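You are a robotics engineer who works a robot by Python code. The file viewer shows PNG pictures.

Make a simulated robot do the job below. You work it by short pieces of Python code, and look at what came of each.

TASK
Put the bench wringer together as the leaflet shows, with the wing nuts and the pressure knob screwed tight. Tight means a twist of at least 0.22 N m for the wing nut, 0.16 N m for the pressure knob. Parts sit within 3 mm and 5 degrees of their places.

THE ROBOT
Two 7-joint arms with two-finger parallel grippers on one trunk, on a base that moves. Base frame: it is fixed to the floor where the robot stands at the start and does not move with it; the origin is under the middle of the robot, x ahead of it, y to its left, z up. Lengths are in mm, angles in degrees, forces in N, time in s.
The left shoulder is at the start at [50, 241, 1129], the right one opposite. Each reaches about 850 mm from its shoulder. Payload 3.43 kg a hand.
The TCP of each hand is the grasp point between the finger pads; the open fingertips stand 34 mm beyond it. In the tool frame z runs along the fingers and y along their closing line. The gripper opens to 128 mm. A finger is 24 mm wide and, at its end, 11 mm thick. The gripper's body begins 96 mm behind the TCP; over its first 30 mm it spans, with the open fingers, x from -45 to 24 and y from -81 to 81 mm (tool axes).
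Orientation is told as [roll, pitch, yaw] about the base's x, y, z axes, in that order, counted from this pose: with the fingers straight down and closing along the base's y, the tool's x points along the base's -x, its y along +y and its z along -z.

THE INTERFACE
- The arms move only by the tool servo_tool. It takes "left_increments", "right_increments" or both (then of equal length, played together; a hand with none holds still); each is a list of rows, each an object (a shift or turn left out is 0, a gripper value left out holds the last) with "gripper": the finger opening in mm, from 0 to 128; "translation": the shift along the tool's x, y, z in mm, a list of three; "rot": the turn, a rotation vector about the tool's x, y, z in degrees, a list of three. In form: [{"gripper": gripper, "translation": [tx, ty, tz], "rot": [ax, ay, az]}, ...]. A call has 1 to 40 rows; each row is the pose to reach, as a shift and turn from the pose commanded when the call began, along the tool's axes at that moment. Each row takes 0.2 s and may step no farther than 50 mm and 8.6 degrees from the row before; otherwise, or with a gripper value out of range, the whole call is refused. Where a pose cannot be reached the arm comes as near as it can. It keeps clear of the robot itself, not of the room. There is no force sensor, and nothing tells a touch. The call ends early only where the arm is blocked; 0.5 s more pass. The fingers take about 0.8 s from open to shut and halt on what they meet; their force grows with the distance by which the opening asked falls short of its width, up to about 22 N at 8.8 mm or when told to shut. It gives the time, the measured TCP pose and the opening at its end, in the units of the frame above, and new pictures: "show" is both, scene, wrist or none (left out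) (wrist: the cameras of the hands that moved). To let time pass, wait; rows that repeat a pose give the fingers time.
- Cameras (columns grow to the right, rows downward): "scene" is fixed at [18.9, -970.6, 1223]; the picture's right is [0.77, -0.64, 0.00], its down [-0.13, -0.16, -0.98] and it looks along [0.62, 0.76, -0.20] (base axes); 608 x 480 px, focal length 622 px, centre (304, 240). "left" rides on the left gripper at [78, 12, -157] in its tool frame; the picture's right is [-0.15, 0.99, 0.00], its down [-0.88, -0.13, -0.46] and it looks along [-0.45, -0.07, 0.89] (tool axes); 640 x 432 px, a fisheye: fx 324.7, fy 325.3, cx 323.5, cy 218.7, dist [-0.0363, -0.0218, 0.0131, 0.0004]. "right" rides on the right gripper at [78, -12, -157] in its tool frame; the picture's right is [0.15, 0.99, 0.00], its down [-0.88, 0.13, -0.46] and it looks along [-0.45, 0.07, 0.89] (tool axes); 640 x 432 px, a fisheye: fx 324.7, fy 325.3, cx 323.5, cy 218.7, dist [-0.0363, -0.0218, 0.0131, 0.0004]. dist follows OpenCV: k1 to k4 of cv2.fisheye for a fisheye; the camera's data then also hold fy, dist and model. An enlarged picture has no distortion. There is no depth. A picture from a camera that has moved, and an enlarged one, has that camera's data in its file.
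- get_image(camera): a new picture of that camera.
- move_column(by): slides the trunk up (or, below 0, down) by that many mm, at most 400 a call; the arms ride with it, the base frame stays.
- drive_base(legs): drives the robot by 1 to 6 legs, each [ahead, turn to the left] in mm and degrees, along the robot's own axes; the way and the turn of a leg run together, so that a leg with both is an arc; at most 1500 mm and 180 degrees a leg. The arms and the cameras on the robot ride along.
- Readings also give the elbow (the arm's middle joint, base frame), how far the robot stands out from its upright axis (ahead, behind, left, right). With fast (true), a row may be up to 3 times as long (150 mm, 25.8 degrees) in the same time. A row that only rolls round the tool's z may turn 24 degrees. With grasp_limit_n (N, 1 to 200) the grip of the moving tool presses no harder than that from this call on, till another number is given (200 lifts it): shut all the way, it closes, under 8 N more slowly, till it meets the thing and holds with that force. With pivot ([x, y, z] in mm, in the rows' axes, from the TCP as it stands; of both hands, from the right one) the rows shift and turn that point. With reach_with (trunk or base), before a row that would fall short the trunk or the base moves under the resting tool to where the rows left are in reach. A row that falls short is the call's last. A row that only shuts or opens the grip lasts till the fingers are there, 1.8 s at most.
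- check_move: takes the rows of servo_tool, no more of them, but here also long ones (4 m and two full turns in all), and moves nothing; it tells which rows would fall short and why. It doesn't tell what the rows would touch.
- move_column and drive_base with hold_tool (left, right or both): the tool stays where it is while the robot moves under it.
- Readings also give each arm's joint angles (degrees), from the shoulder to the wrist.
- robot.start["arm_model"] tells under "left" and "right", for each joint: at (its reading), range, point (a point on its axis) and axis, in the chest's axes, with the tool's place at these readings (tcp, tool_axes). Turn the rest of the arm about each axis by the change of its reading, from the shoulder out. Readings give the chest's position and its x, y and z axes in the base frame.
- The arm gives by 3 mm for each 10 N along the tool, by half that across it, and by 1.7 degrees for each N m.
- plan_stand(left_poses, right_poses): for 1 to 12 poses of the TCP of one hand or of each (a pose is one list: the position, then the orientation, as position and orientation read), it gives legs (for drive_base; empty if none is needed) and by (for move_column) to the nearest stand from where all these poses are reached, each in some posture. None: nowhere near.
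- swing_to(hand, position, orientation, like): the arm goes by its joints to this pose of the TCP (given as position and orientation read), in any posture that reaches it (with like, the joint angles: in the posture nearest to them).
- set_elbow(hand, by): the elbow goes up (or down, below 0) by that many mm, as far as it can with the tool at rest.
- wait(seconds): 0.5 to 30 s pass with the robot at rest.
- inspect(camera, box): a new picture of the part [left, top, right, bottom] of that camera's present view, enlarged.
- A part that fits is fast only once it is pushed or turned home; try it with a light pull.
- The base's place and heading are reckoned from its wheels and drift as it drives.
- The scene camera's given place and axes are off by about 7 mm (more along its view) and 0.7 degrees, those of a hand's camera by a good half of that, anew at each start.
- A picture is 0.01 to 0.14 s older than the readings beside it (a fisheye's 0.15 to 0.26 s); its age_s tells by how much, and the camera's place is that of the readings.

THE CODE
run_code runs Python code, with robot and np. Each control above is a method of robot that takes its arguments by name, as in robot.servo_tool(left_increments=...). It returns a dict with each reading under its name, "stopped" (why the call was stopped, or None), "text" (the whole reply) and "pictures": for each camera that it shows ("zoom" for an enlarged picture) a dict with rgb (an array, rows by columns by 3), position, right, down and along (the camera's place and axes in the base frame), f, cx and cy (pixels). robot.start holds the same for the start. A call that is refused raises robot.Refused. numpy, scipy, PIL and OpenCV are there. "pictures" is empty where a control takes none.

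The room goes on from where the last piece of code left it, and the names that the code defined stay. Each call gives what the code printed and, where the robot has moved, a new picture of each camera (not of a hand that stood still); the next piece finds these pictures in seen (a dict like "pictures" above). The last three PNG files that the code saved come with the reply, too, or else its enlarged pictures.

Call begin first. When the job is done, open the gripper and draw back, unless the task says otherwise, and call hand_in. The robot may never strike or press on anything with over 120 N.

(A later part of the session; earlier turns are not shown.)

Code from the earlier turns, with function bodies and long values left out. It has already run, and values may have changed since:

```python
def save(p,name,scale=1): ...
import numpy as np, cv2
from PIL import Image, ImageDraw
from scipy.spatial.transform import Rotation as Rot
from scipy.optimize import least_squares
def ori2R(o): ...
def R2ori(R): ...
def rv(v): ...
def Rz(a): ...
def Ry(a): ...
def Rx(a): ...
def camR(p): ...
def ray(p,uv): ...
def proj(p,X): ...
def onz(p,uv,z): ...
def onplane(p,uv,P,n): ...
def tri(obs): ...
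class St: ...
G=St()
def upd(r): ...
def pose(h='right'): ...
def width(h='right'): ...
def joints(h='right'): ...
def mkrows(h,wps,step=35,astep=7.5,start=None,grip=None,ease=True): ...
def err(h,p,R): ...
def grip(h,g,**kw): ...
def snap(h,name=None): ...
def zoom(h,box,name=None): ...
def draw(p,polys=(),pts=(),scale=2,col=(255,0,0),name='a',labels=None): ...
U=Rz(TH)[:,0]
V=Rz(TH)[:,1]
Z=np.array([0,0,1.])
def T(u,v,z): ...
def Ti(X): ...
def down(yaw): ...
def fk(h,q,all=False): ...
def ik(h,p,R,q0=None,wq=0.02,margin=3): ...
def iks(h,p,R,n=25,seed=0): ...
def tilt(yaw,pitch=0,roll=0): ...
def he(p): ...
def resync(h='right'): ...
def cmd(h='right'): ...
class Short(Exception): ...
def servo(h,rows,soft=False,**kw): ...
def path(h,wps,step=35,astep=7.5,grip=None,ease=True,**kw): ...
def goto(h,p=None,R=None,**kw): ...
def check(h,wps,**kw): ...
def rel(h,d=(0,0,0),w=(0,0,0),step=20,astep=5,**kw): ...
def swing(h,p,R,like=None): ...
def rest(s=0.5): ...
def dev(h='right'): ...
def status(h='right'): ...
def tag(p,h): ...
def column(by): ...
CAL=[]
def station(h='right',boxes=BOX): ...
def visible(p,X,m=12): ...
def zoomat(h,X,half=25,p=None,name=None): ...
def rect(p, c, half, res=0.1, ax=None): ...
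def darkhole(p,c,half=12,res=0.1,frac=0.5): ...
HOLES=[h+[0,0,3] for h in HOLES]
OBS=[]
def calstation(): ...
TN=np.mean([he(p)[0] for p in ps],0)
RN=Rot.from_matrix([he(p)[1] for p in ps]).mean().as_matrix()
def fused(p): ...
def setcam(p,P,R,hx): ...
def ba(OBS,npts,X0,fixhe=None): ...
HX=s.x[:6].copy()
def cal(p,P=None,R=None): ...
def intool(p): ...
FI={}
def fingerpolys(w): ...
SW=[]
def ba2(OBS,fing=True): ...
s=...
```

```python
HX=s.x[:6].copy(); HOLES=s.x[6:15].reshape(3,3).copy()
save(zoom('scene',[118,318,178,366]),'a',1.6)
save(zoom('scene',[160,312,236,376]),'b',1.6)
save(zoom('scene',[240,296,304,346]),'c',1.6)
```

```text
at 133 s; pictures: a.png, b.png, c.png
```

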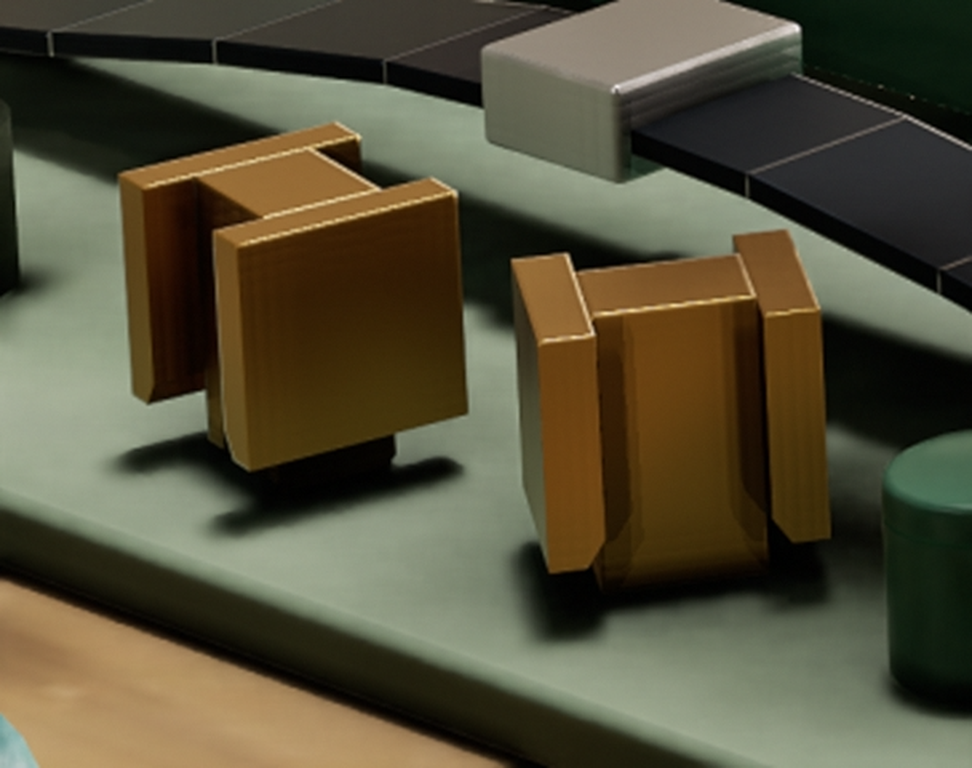

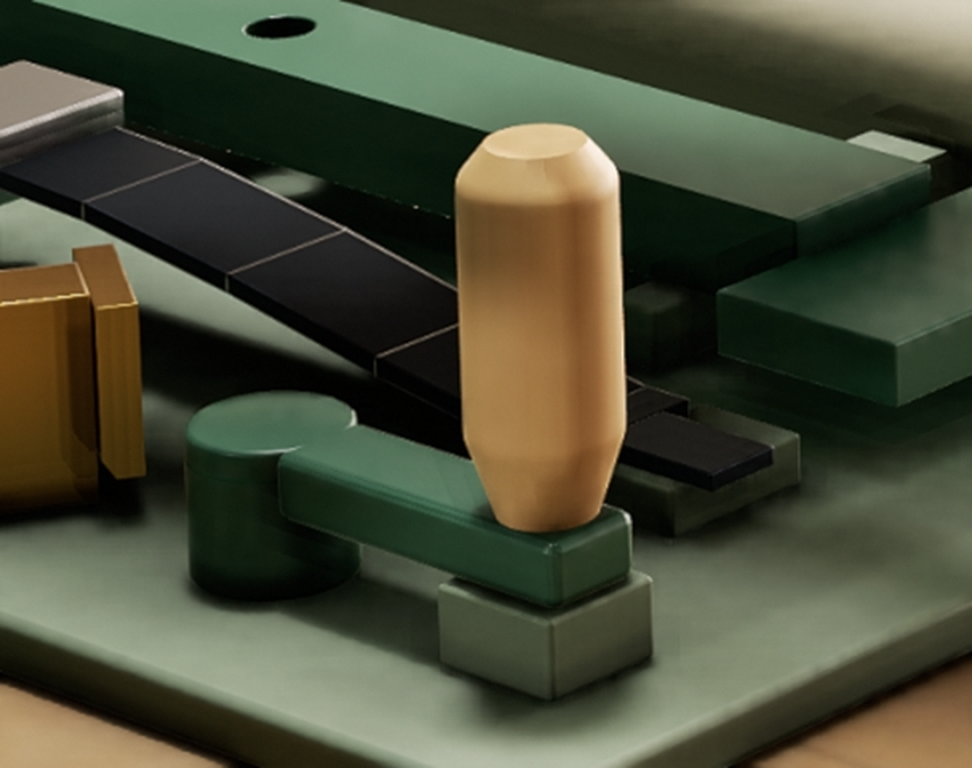

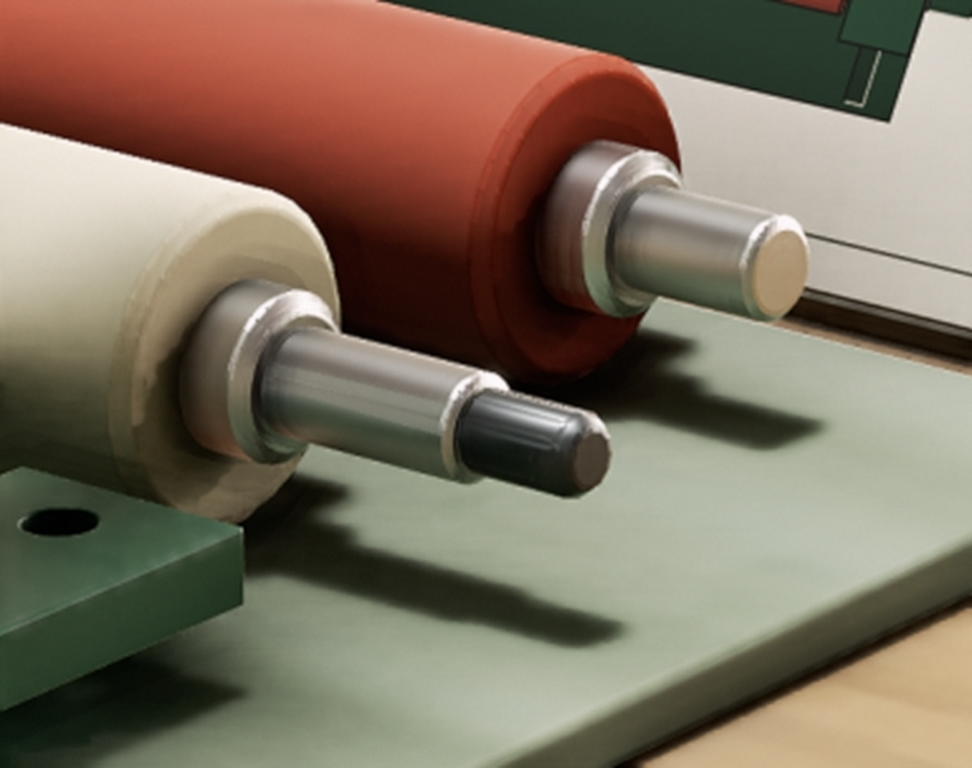

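```python
save(zoom('scene',[335,222,395,272]),'a',1.6)
save(zoom('scene',[510,245,575,297]),'b',1.6)
save(zoom('scene',[68,292,138,346]),'c',1.6)
```

```text
at 133 s; pictures: a.png, b.png, c.png
```

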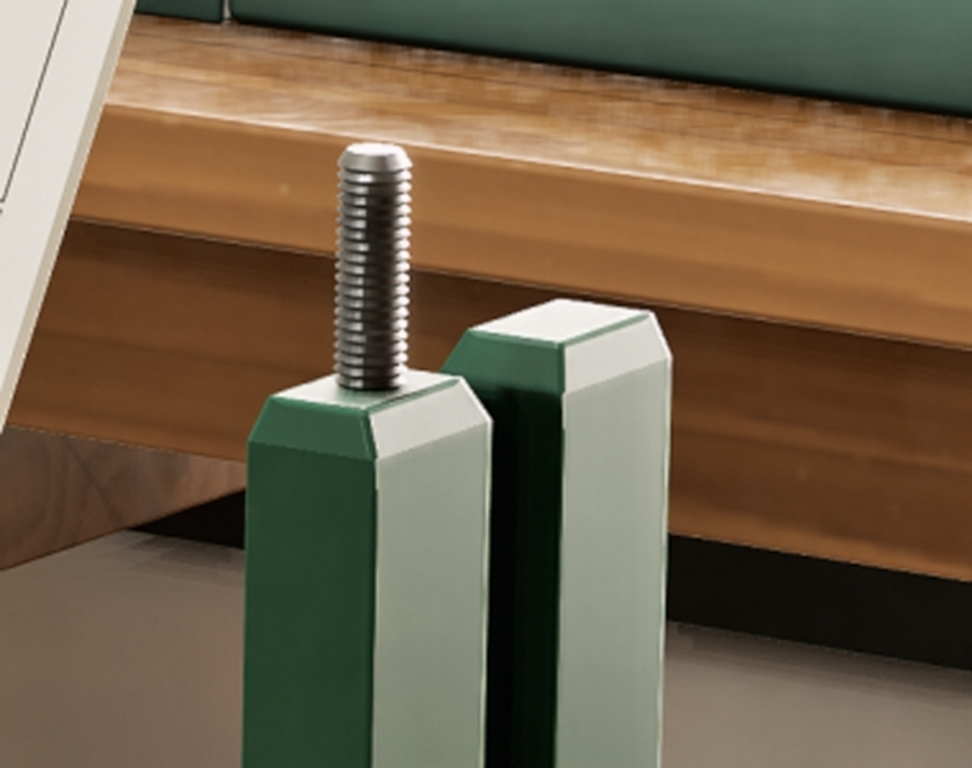

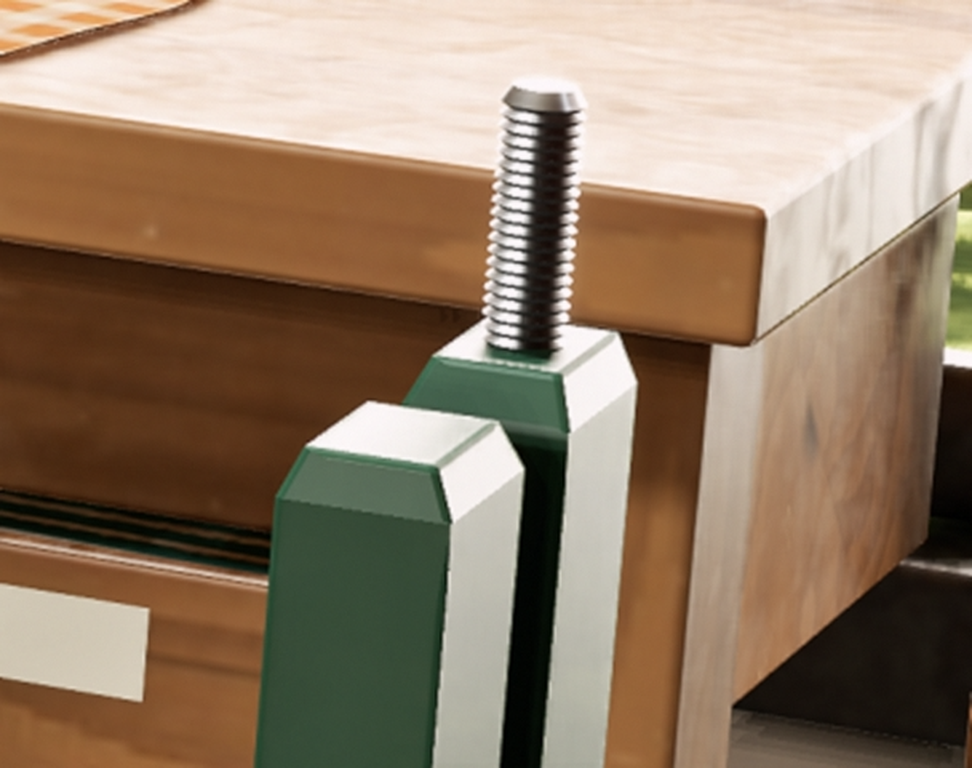

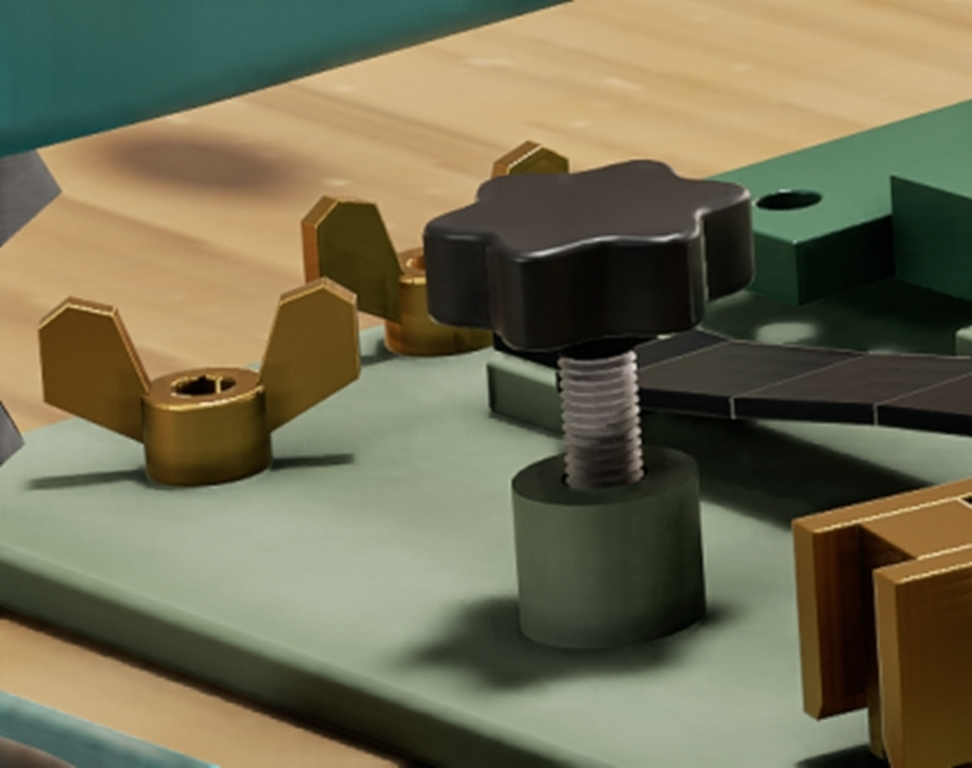

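```python
src=r'''
def rectax(kind):
    return {'top':(-V,-U),'front':(-V,-Z),'side':(U,-Z)}[kind]
def tile(p,c,half,px=480,kind='top',polys=(),grid=5,gamma=0.8,pts=()):
    hx,hy=(half,half) if np.isscalar(half) else half
    res=2*hx/px; ax=rectax(kind) if isinstance(kind,str) else kind
    im,X=rect(p,c,(hx,hy),res,ax); im=(255*(im/255.)**gamma).astype(np.uint8)
    I=Image.fromarray(im); d=ImageDraw.Draw(I,'RGBA'); n=np.cross(*ax)
    def to(P):
        P=np.array(P,float); o=p['position']; Q=o+(P-o)*(np.dot(c-o,n)/((P-o)@n))[...,None]
        return np.stack([((Q-c)@ax[0]+hx)/res,((Q-c)@ax[1]+hy)/res],-1)
    if grid:
        for k,(a,h) in enumerate(zip(ax,(hx,hy))):
            sg=np.sign(Ti(a).sum()); c0=sg*(c@a)
            for g in np.arange(np.ceil((c0-h)/grid)*grid,c0+h,grid):
                t=(sg*(g-c0)+h)/res; big=abs(g/(2*grid)-round(g/(2*grid)))<1e-6
                col=(0,255,255,90 if big else 40)
                d.line([(t,0),(t,I.height)] if k==0 else [(0,t),(I.width,t)],fill=col)
                if big: d.text((t+2,0) if k==0 else (0,t),'%g'%g,fill=(255,255,0,255))
    for pl in polys: d.line([tuple(x) for x in to(pl)],fill=(255,0,0,200),width=1)
    for P in pts:
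        u,v=to(np.array([P]))[0]; d.line([(u-6,v),(u+6,v)],fill=(255,0,255,255)); d.line([(u,v-6),(u,v+6)],fill=(255,0,255,255))
    return np.array(I)
def sheet(ims,name='a',cols=3):
    h=max(i.shape[0] for i in ims)+4; w=max(i.shape[1] for i in ims)+4; cols=min(cols,len(ims)); rows=(len(ims)+cols-1)//cols
    S_=np.zeros((rows*h,cols*w,3),np.uint8)
    for k,i in enumerate(ims): S_[k//cols*h:k//cols*h+i.shape[0],k%cols*w:k%cols*w+i.shape[1]]=i
    Image.fromarray(S_).save(name+'.png')
def circ(c,r,n=Z,k=40):
    n=np.array(n,float); a=np.cross(n,[0.3,0.5,0.81]); a/=np.linalg.norm(a); b=np.cross(n,a); t=np.linspace(0,2*np.pi,k+1)
    return np.array(c)+r*(np.outer(np.cos(t),a)+np.outer(np.sin(t),b))
def cyl(p,A,B,r):
    A=np.array(A,float);B=np.array(B,float); n=(B-A)/np.linalg.norm(B-A)
    w=p['position']-A; w-=n*(w@n); D=np.linalg.norm(w); w/=D; s=np.cross(n,w); ca=r/D; sa=np.sqrt(max(0,1-ca*ca))
    return [circ(A,r,n),circ(B,r,n)]+[[A+r*(ca*w+k*sa*s),B+r*(ca*w+k*sa*s)] for k in(1,-1)]
def boxp(c,R,size):
    s=np.array(size)/2; P=lambda a,b,d: np.array(c)+R@(s*[a,b,d])
    return [[P(-1,-1,z),P(1,-1,z),P(1,1,z),P(-1,1,z),P(-1,-1,z)] for z in(1,-1)]+[[P(a,b,1),P(a,b,-1)] for a in(1,-1) for b in(1,-1)]
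def look(targets,half=30,h='right',store=None,force=False):
    rest(0.5); p=cal(snap(h)); out={}
    for k,X in targets.items():
        if force or visible(p,X,6):
            out[k]=cal(zoomat(h,X,half,p))
            if store is not None: store.setdefault(k,[]).append(out[k])
    G.lastraw=p
    return out
def sync(h='right'):
    rest(0.5); p=snap(h); P,R=fused(p); e=P-G.cmd[h][0]; G.cmd[h]=(P,G.cmd[h][1]); return Ti(e)
'''
open('h5.py','w').write(src); exec(src)
raw=cal(OBS[-2]['raw'])
print(sync())
VW={}
TG=dict(cR=T(646,-222,833),cL=T(646,70,833),rR=T(712,-215,833),rL=T(712,70,833))
for P,R in [(T(690,-215,940),tilt(0)),(T(660,-190,940),tilt(90)),(T(620,-150,950),tilt(0)),(T(690,-60,1000),tilt(0)),(T(650,10,940),tilt(20)),(T(650,20,940),tilt(90,10))]:
    t=check('right',[(P,R)])
    if 'every' not in t: print(t); continue
    goto('right',P,R); o=look(TG,40,store=VW); status(); print(list(o))
sheet([tile(p,TG['cR'],35) for p in VW['cR']]+[tile(p,TG['cL'],35) for p in VW['cL']],'a')
sheet([tile(p,TG['rR'],35) for p in VW['rR']]+[tile(p,TG['rL'],35) for p in VW['rL']],'b')
```

```text
[-0.49  0.77  4.67]
right cmd [ 690. -215.  940.] [-0.  0. -0.] dev [-0.3  0.9 -1.4] [ 0.2  0.1 -0. ] w 128.1 q [81.6, 28.8, -89.2, 95.9, 82.5, -87.4, 68.5] elb [ 563. -488. 1189.] cz 1231.7 t 136.8
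['cR', 'cL', 'rR', 'rL']
right cmd [ 660. -190.  940.] [-0.  0. 90.] dev [ 0.1 -0.3 -0.8] [ 0.   0.2 -0.2] w 128.1 q [83.7, 26.6, -92.7, 100.6, 83.6, -85.7, -14.1] elb [ 569. -476. 1199.] cz 1232.4 t 140.4
['cR', 'rR']
right cmd [ 620. -150.  950.] [-0.  0. -0.] dev [ 1.1  0.7 -2.3] [-0.1 -0.1 -0. ] w 128.1 q [81.5, 21.1, -89.5, 105.1, 81.5, -89.6, 85.3] elb [ 578. -448. 1188.] cz 1232.4 t 144.0
['cR', 'cL', 'rR']
right cmd [ 690.  -60. 1000.] [ 0.  0. -0.] dev [-1.4  2.   2.4] [-0.1 -0.2  0.1] w 128.1 q [87.0, 1.5, -84.9, 75.5, 85.6, -94.1, 75.0] elb [ 591. -344. 1218.] cz 1232.4 t 146.0
['cR', 'cL', 'rR']
right cmd [650.  10. 940.] [ 0.  0. 20.] dev [ 0.1 -1.7 -1.1] [ 0.32  0.01 -0.1 ] w 128.1 q [81.6, -9.2, -90.2, 69.6, 81.9, -87.9, 60.4] elb [ 578. -284. 1183.] cz 1230.5 t 147.8
['cR', 'cL', 'rR', 'rL']
right hand would fall short: row 4, 5 (row 4: the arm would meet the robot's body; short by 1.0 mm and 8.0 degrees; no clear posture reaches the last pose from here; it does with the base 100.0 mm ahead and 0.0 to the left; it does with the tool turned by [8.0, 13.0, -2.0] degrees about the base axes; with reach_with the robot looks for a place from which the rows are in reach)
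at 148 s; pictures: scene, right, a.png, b.png
```

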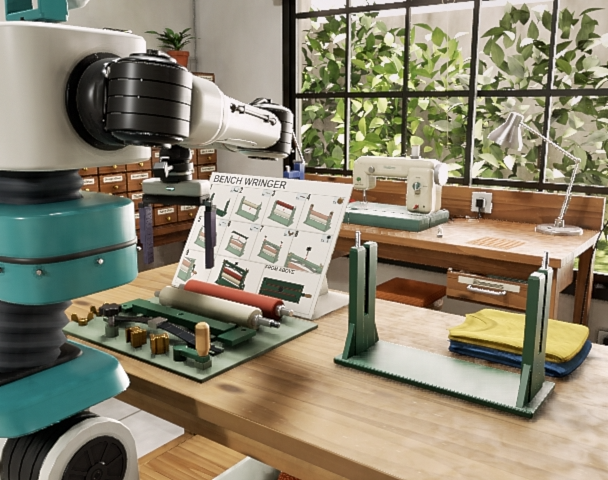

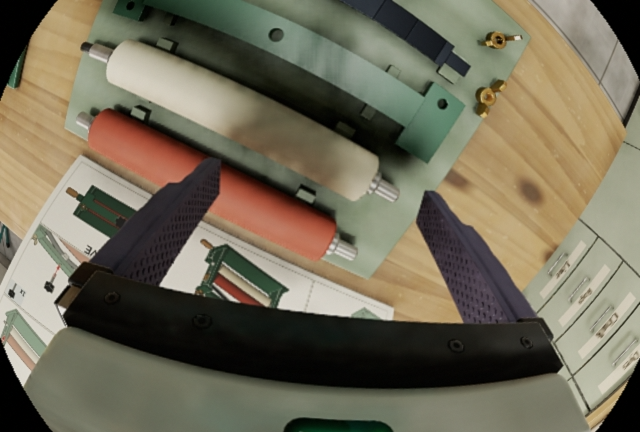

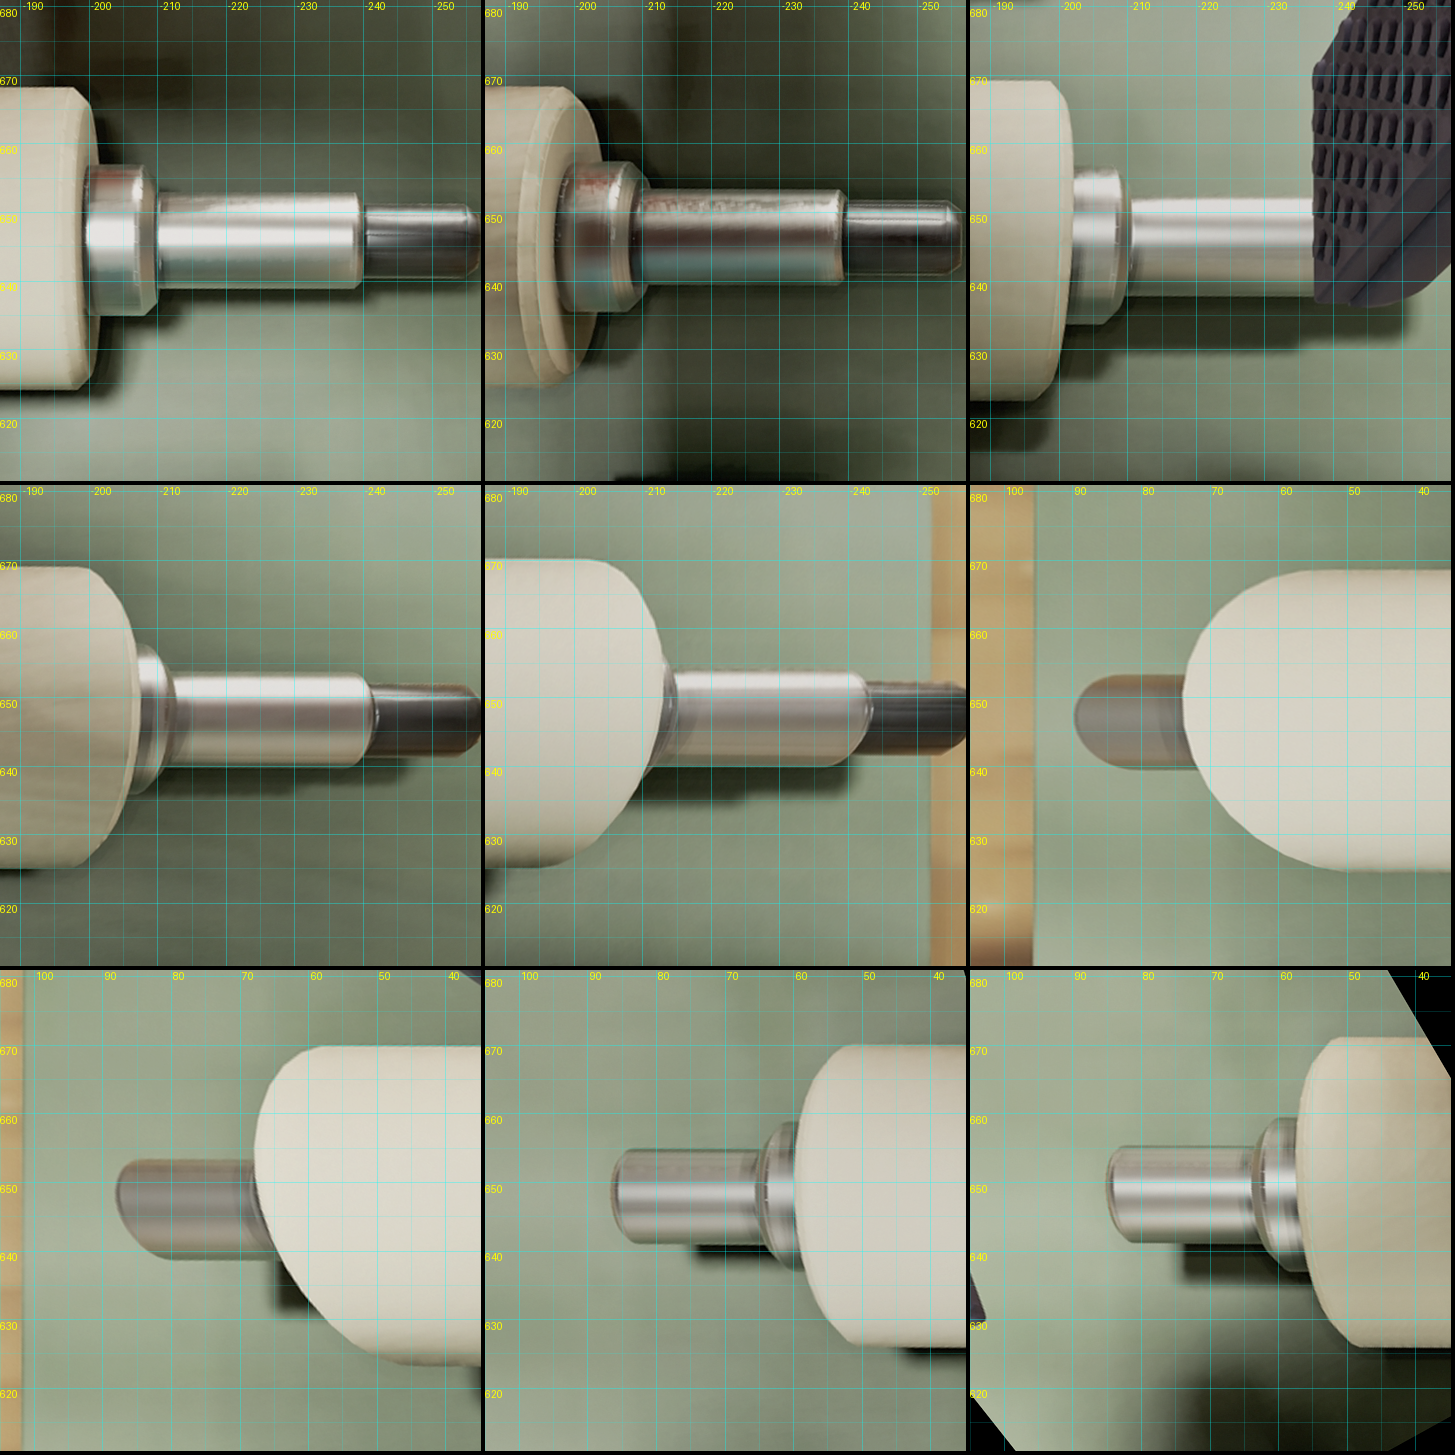

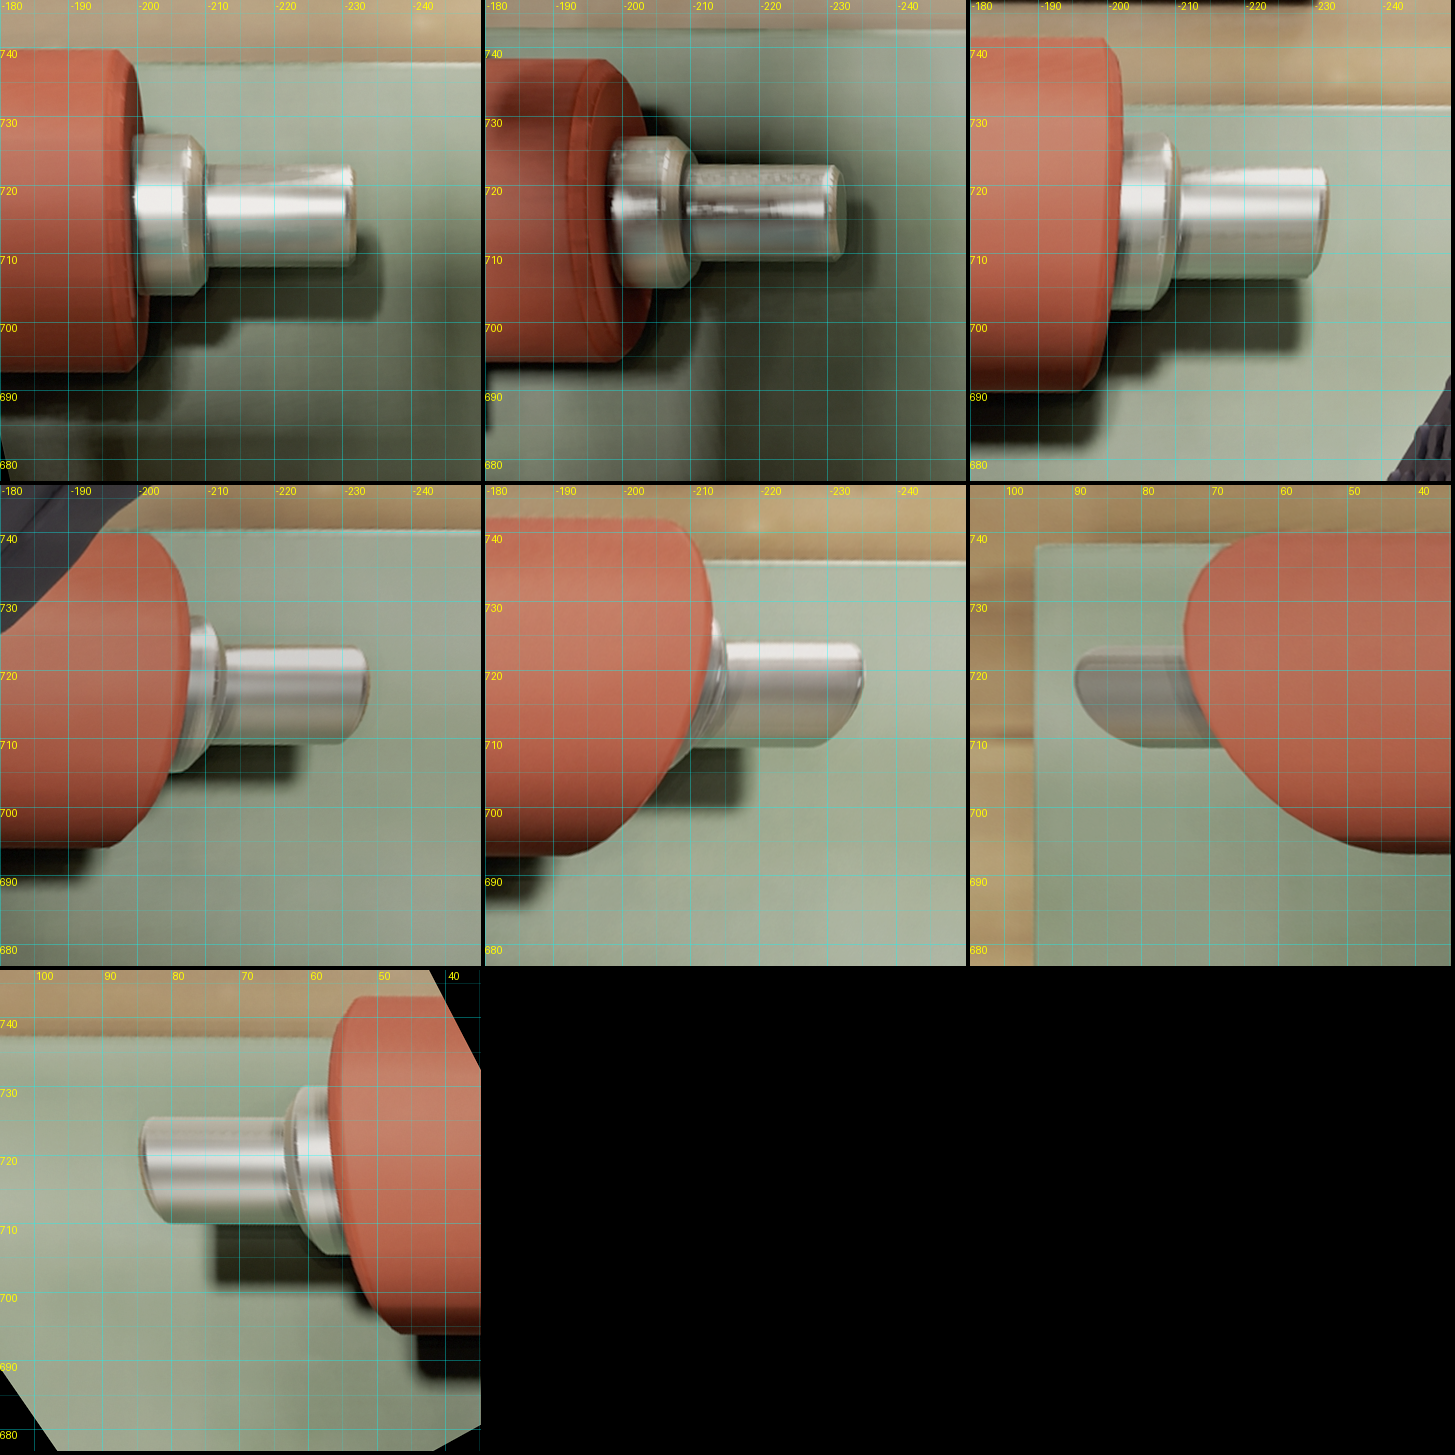

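```python
goto('right',T(600,-150,1050),tilt(0))
goto('right',T(590,-300,1120),tilt(0))
TG=dict(L=T(672,-412,1015),R=T(672,-700,1015))
VF={}
for P,R in [(T(690,-412,1100),tilt(0)),(T(672,-380,1100),tilt(90)),(T(672,-480,1100),tilt(90)),(T(660,-555,1120),tilt(0)),(T(660,-640,1100),tilt(90)),(T(670,-690,1100),tilt(0)),(T(660,-680,1100),tilt(-70))]:
    t=check('right',[(P,R)])
    if 'every' not in t: print(t); continue
    goto('right',P,R); o=look(TG,45,store=VF); status(); print(list(o))
sheet([tile(p,TG['L'],40) for p in VF['L']],'a')
sheet([tile(p,TG['R'],40) for p in VF['R']],'b')
```

```text
right cmd [ 690. -412. 1100.] [-0.  0. -0.] dev [-0.   0.  -1.7] [-0.1  0.1  0. ] w 128.1 q [96.2, 56.5, -79.5, 99.7, 96.1, -105.0, 45.6] elb [ 473. -603. 1255.] cz 1232.9 t 154.1
['L', 'R']
right cmd [ 672. -380. 1100.] [ 0.  0. 90.] dev [ 0.5 -0.  -2.1] [-0.  -0.1 -0.2] w 128.1 q [94.4, 54.7, -76.8, 105.0, 96.8, -105.4, -37.0] elb [ 481. -596. 1253.] cz 1232.4 t 157.7
['L']
right cmd [ 672. -480. 1100.] [ 0.  0. 90.] dev [-2.2 -3.  -3.7] [-0.  -0.1 -0.2] w 128.1 q [92.5, 67.0, -74.8, 101.0, 94.3, -106.8, -53.6] elb [ 430. -632. 1244.] cz 1232.4 t 159.5
['L']
right cmd [ 660. -555. 1120.] [0. 0. 0.] dev [-0.6 -1.3 -0.9] [-0.  -0.   0.1] w 128.1 q [94.9, 73.3, -73.6, 94.6, 93.2, -111.0, 23.5] elb [ 396. -648. 1248.] cz 1230.9 t 163.3
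['L', 'R']
right cmd [ 660. -640. 1100.] [ 0.  0. 90.] dev [-0.  -1.  -1.3] [0.2 0.  0.2] w 128.1 q [92.0, 77.4, -73.6, 83.5, 88.5, -108.3, -82.9] elb [ 375. -657. 1240.] cz 1232.3 t 166.9
['R']
right cmd [ 670. -690. 1100.] [0. 0. 0.] dev [ 1.  -1.9  0.1] [-0.1  0.1 -0.1] w 128.1 q [92.8, 75.0, -73.4, 70.9, 84.1, -108.6, -3.6] elb [ 387. -652. 1242.] cz 1232.3 t 170.6
['L', 'R']
right cmd [ 660. -680. 1100.] [  0.   0. -70.] dev [ 0.1  0.5 -1.2] [-0.03  0.09  0.1 ] w 128.1 q [92.0, 77.1, -73.0, 75.9, 85.5, -108.6, 69.3] elb [ 375. -659. 1244.] cz 1232.3 t 173.7
['R']
at 174 s; pictures: scene, right, a.png, b.png
```

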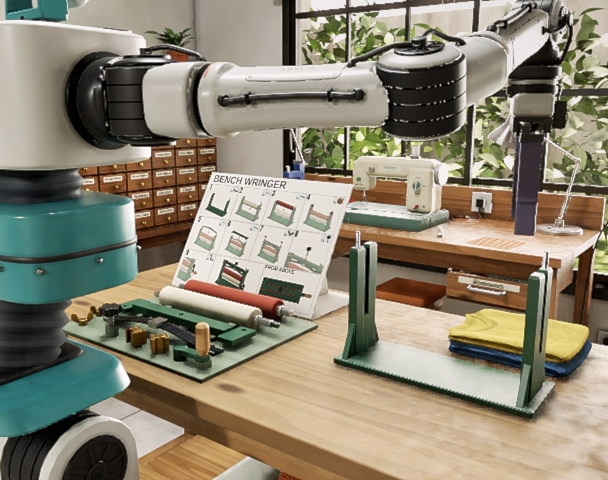

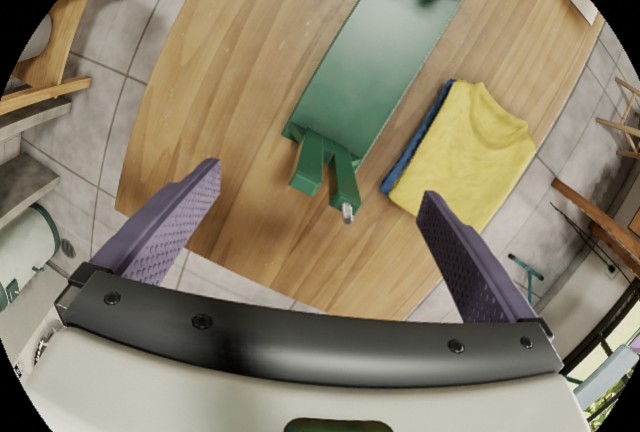

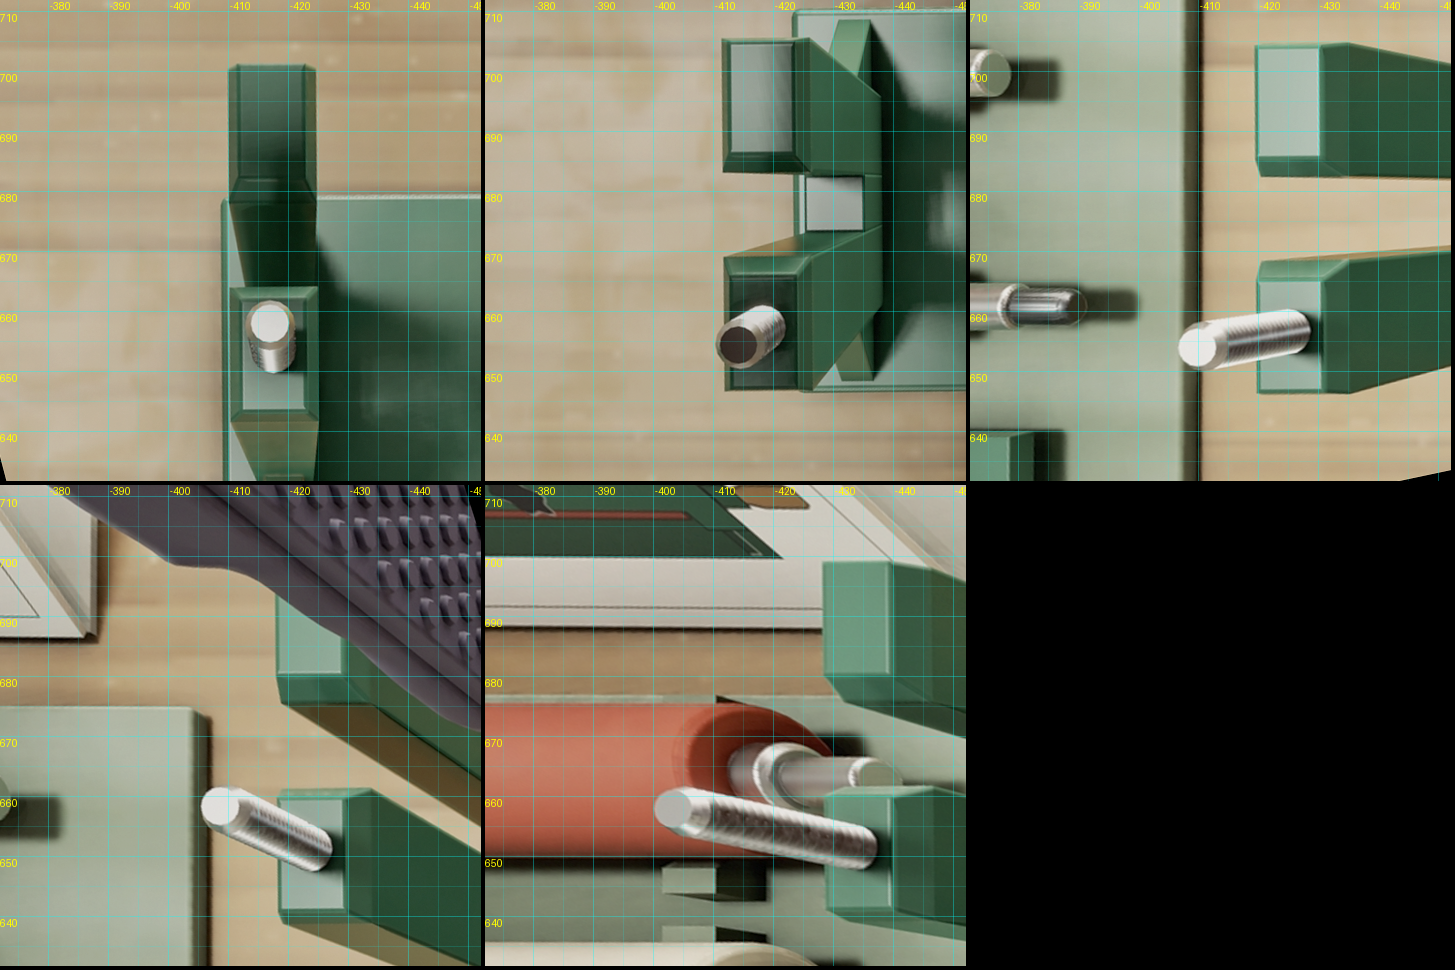

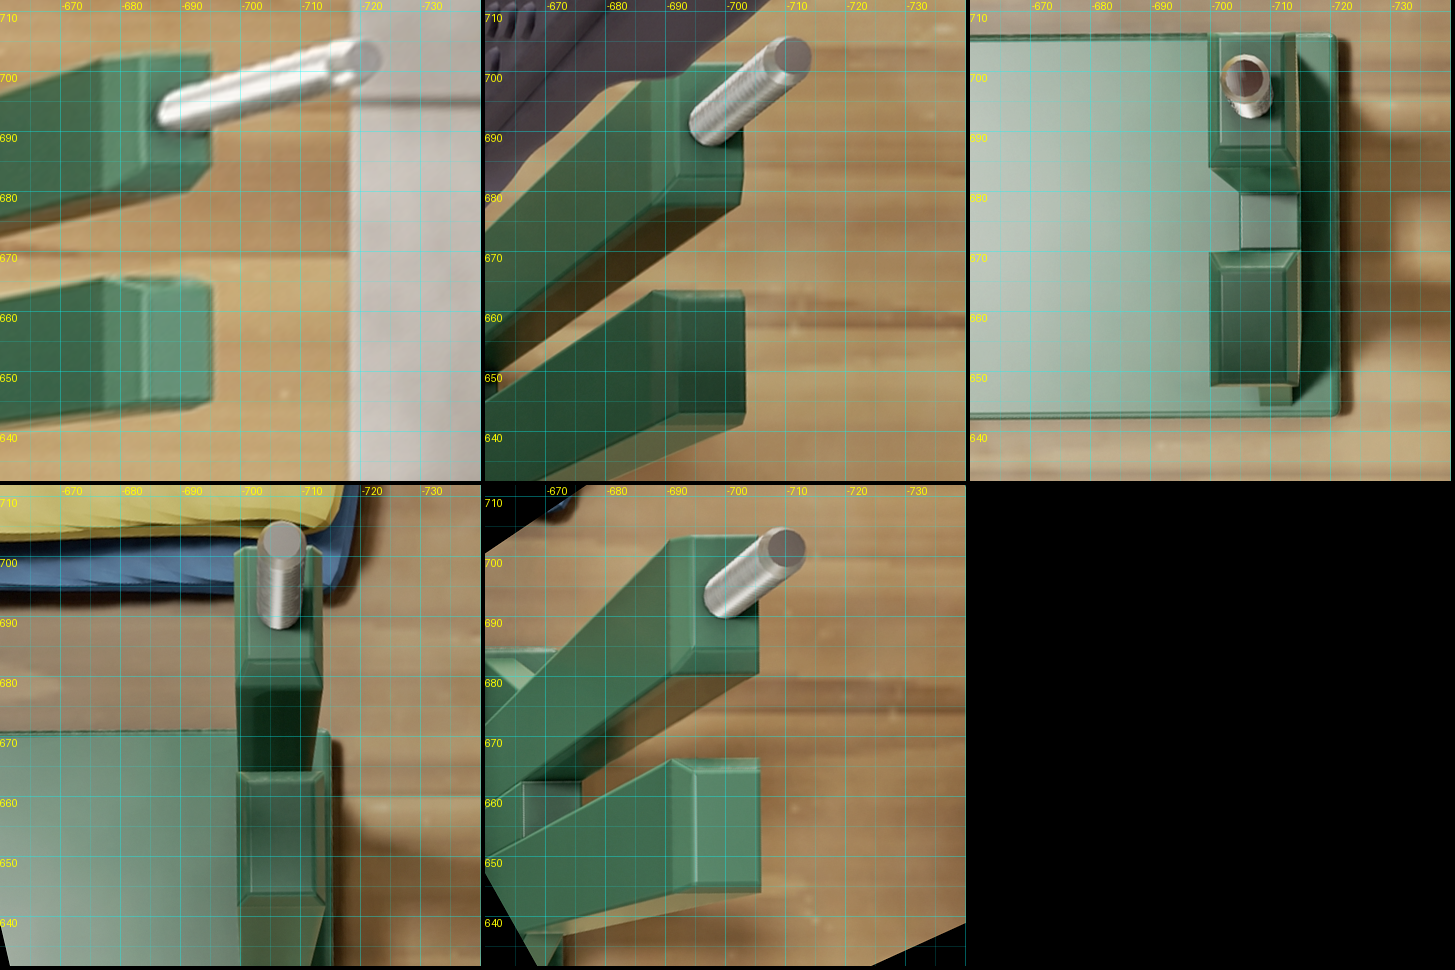

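```python
def tilept(c,half,px,xy,off=(0,0),kind='top'):
    ax=rectax(kind) if isinstance(kind,str) else kind; hx,hy=(half,half) if np.isscalar(half) else half; res=2*hx/px
    return c+((xy[0]-off[0])*res-hx)*ax[0]+((xy[1]-off[1])*res-hy)*ax[1]
def tri_sheet(ps,c,half,pts,px=480,cols=3,kind='top',k0=0):
    obs=[]
    for xy in pts:
        k=int(xy[1]//(px+5))*cols+int(xy[0]//(px+5)); off=(k%cols*(px+5),k//cols*(px+5))
        X=tilept(c,half,px,xy,off,kind); obs.append((ps[k-k0],proj(ps[k-k0],X)))
    return tri(obs)
for n,k,pts in [('studL','L',[(270,324),(739,345),(1197,347),(220,806),(673,808)]),('studR','R',[(1363,59),(793,56),(1245,79),(283,542),(787,548)][1:]),
   ('Lfar top corner','L',[(731,42),(1259,46),(824,562)]),('Lfar top c2','L',[(792,152),(1320,156),(341,673),(889,674)]),
   ('Rnear top','R',[(145,400),(679,413),(1222,373),(250,893),(697,882)]),('Rnear top2','R',[(212,400),(745,413),(1286,373),(312,893),(760,882)]),('slot bottom R','R',[(1241,193),(524,783)]),('slot bottom R2','R',[(1241,248),(524,837)])]:
    X,e=tri_sheet(VF[k],TG[k],40,pts); print(n,Ti(X),e)
```

```text
studL [ 655.52 -416.57 1026.04] [0.81 0.44 0.25 0.98 0.49]
studR [ 698.22 -706.46 1024.2 ] [0.34 0.52 0.52 0.22]
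Lfar top corner [ 706.24 -410.3   998.99] [0.34 0.44 0.22]
Lfar top c2 [ 686.67 -420.78  998.52] [0.34 0.56 0.77 0.22]
Rnear top [ 647.54 -701.21  998.65] [0.77 0.92 0.82 0.42 0.16]
Rnear top2 [ 647.47 -712.45  999.18] [0.82 0.81 0.92 0.26 0.31]
slot bottom R [ 685.13 -698.81  875.92] [0.25 0.25]
slot bottom R2 [ 670.67 -698.78  876.32] [0.38 0.38]
at 174 s; pictures: none, as the robot has not moved
```

```python
SP=[([335,222,395,272],[((374,150),T(655.5,-416.5,1025.5)),((562,343),T(686.7,-420.9,999)),((560,298),T(706.2,-410.3,999))]),
([510,245,575,297],[((546,82),T(698.2,-706.5,1025)),((306,446),T(647.5,-701.2,999)),((437,466),T(647.5,-712.4,999))]),
([160,312,236,376],[((280,27),HOLES[1])]),
([240,296,304,346],[((60,522),HOLES[0]),((592,459),T(646.2,-256.7,833.5)),((781,272),T(716.2,-232,833.5))]),
([68,292,138,346],[((789,200),HOLES[2])])]
SO=[]
for b,l in SP:
    z=zoom('scene',b)
    for uv,X in l: SO.append((camR(z).T@ray(z,(np.array(uv)+.5)/1.6-.5)[1],X))
SC0=(z['position'].copy(),camR(z))
def f(x): 
    R=rv(x[3:])@SC0[1]; o=SC0[0]+x[:3]
    return np.r_[np.concatenate([np.cross(X-o,R@d) for d,X in SO])/0.5,x[:3]/25,x[3:]/2]
s=least_squares(f,np.zeros(6),loss='soft_l1'); print(s.x); print((s.fun[:-6]*.5).reshape(-1,3))
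SC=(SC0[0]+s.x[:3],rv(s.x[3:])@SC0[1])
def scal(p):
    q=dict(p); q['position']=SC[0]; q['right'],q['down'],q['along']=SC[1].T; return q
SRAW=scal(snap('scene'))
def szoom(X,half=40): return scal(zoomat('scene',X,half,SRAW))
# leaflet corners from scene + hand views
pr=VF['L'][3]
for n,uv in dict(br=(311,320),tr=(352,184),tl=(214,172)).items(): print(n,[Ti(onplane(SRAW,uv,T(0,v,0),V)).round(0) for v in (-240,-235,-230,110,120)])
print('mat corner z',[Ti(onplane(SRAW,(202,379),T(0,v,0),V)).round(1) for v in (-272,-276,-280)])
sheet([tile(CAL[0]['z'][0]|{} ,T(430,-270,810),30)],'a')
save(cal(OBS[9]['raw']),'a',2)
```

```text
[ -8.8    2.08 -13.23   0.07  -0.61  -0.92]
[[-0.17  0.19  0.07]
 [ 0.38 -0.66 -0.88]
 [ 0.97 -0.97  0.22]
 [ 0.31 -0.36  0.53]
 [-0.08  0.36  0.42]
 [-0.24  0.32 -0.26]
 [ 0.11 -0.05  0.01]
 [ 0.08 -0.24 -0.42]
 [-1.54  1.   -0.48]
 [-0.74  0.64  0.06]
 [ 0.32 -0.04  0.32]]
br [array([ 771., -240.,  807.]), array([ 778., -235.,  804.]), array([ 784., -230.,  801.]), array([1254.,  110.,  607.]), array([1268.,  120.,  601.])]
tr [array([ 914., -240., 1071.]), array([ 922., -235., 1070.]), array([ 930., -230., 1069.]), array([1468.,  110., 1002.]), array([1484.,  120., 1000.])]
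tl [array([ 504., -240., 1123.]), array([ 509., -235., 1122.]), array([ 514., -230., 1122.]), array([ 855.,  110., 1080.]), array([ 865.,  120., 1079.])]
mat corner z [array([ 436.1, -272. ,  804.6]), array([ 432.3, -276. ,  807. ]), array([ 428.5, -280. ,  809.4])]
at 174 s; pictures: a.png
```

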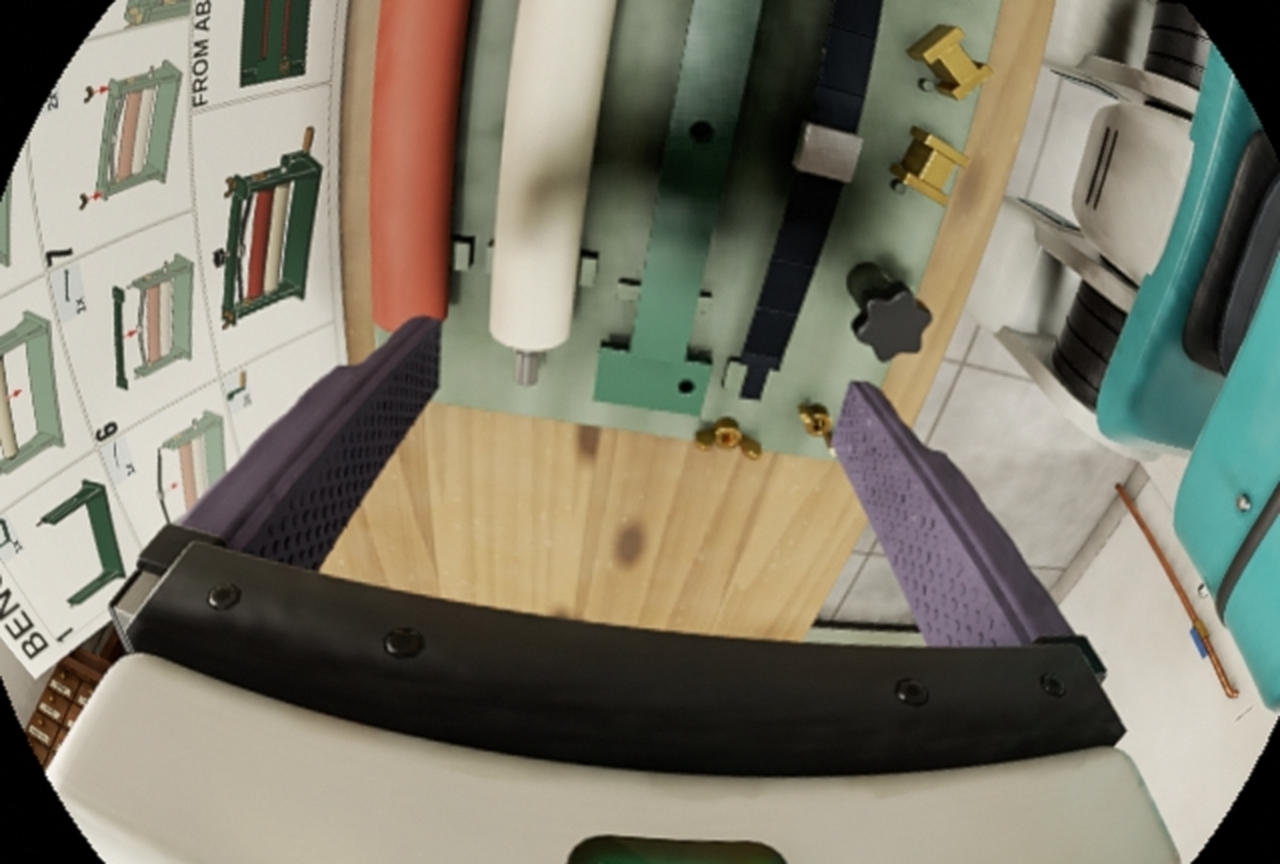

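```python
def settle(h,P,R=None,tol=0.5,n=2,**kw):
    goto(h,P,R,**kw)
    for i in range(n):
        e=sync(h)
        if np.linalg.norm(cmd(h)[0]-P)<tol: break
        goto(h,P)
    return e
goto('right',T(650,-555,1110),tilt(10))
goto('right',T(640,-330,1100),tilt(90),grip=58)
Pc=T(646.7,-76,851); Rc=tilt(90-0.2)
goto('right',T(646.7,-76,980),Rc)
print(settle('right',Pc+[0,0,55],Rc)); status()
p=cal(snap('right')); z=cal(zoom('right',[200,10,450,260]))
draw(z,cyl(z,T(646.3,-199.7,833.5),T(647.2,52.5,833.5),22),[T(646.7,-76,855.5)],scale=1.5)
```

```text
[-1.23  0.24 -0.57]
right cmd [646.7 -76.  906. ] [ 0.   0.  89.8] dev [-1.4 -1.3 -0.2] [-0.1  0.   0. ] w 57.5 q [80.0, 6.6, -93.4, 86.9, 80.2, -85.0, -7.4] elb [ 584. -369. 1170.] cz 1227.6 t 185.7
at 186 s; pictures: scene, right, a.png
```

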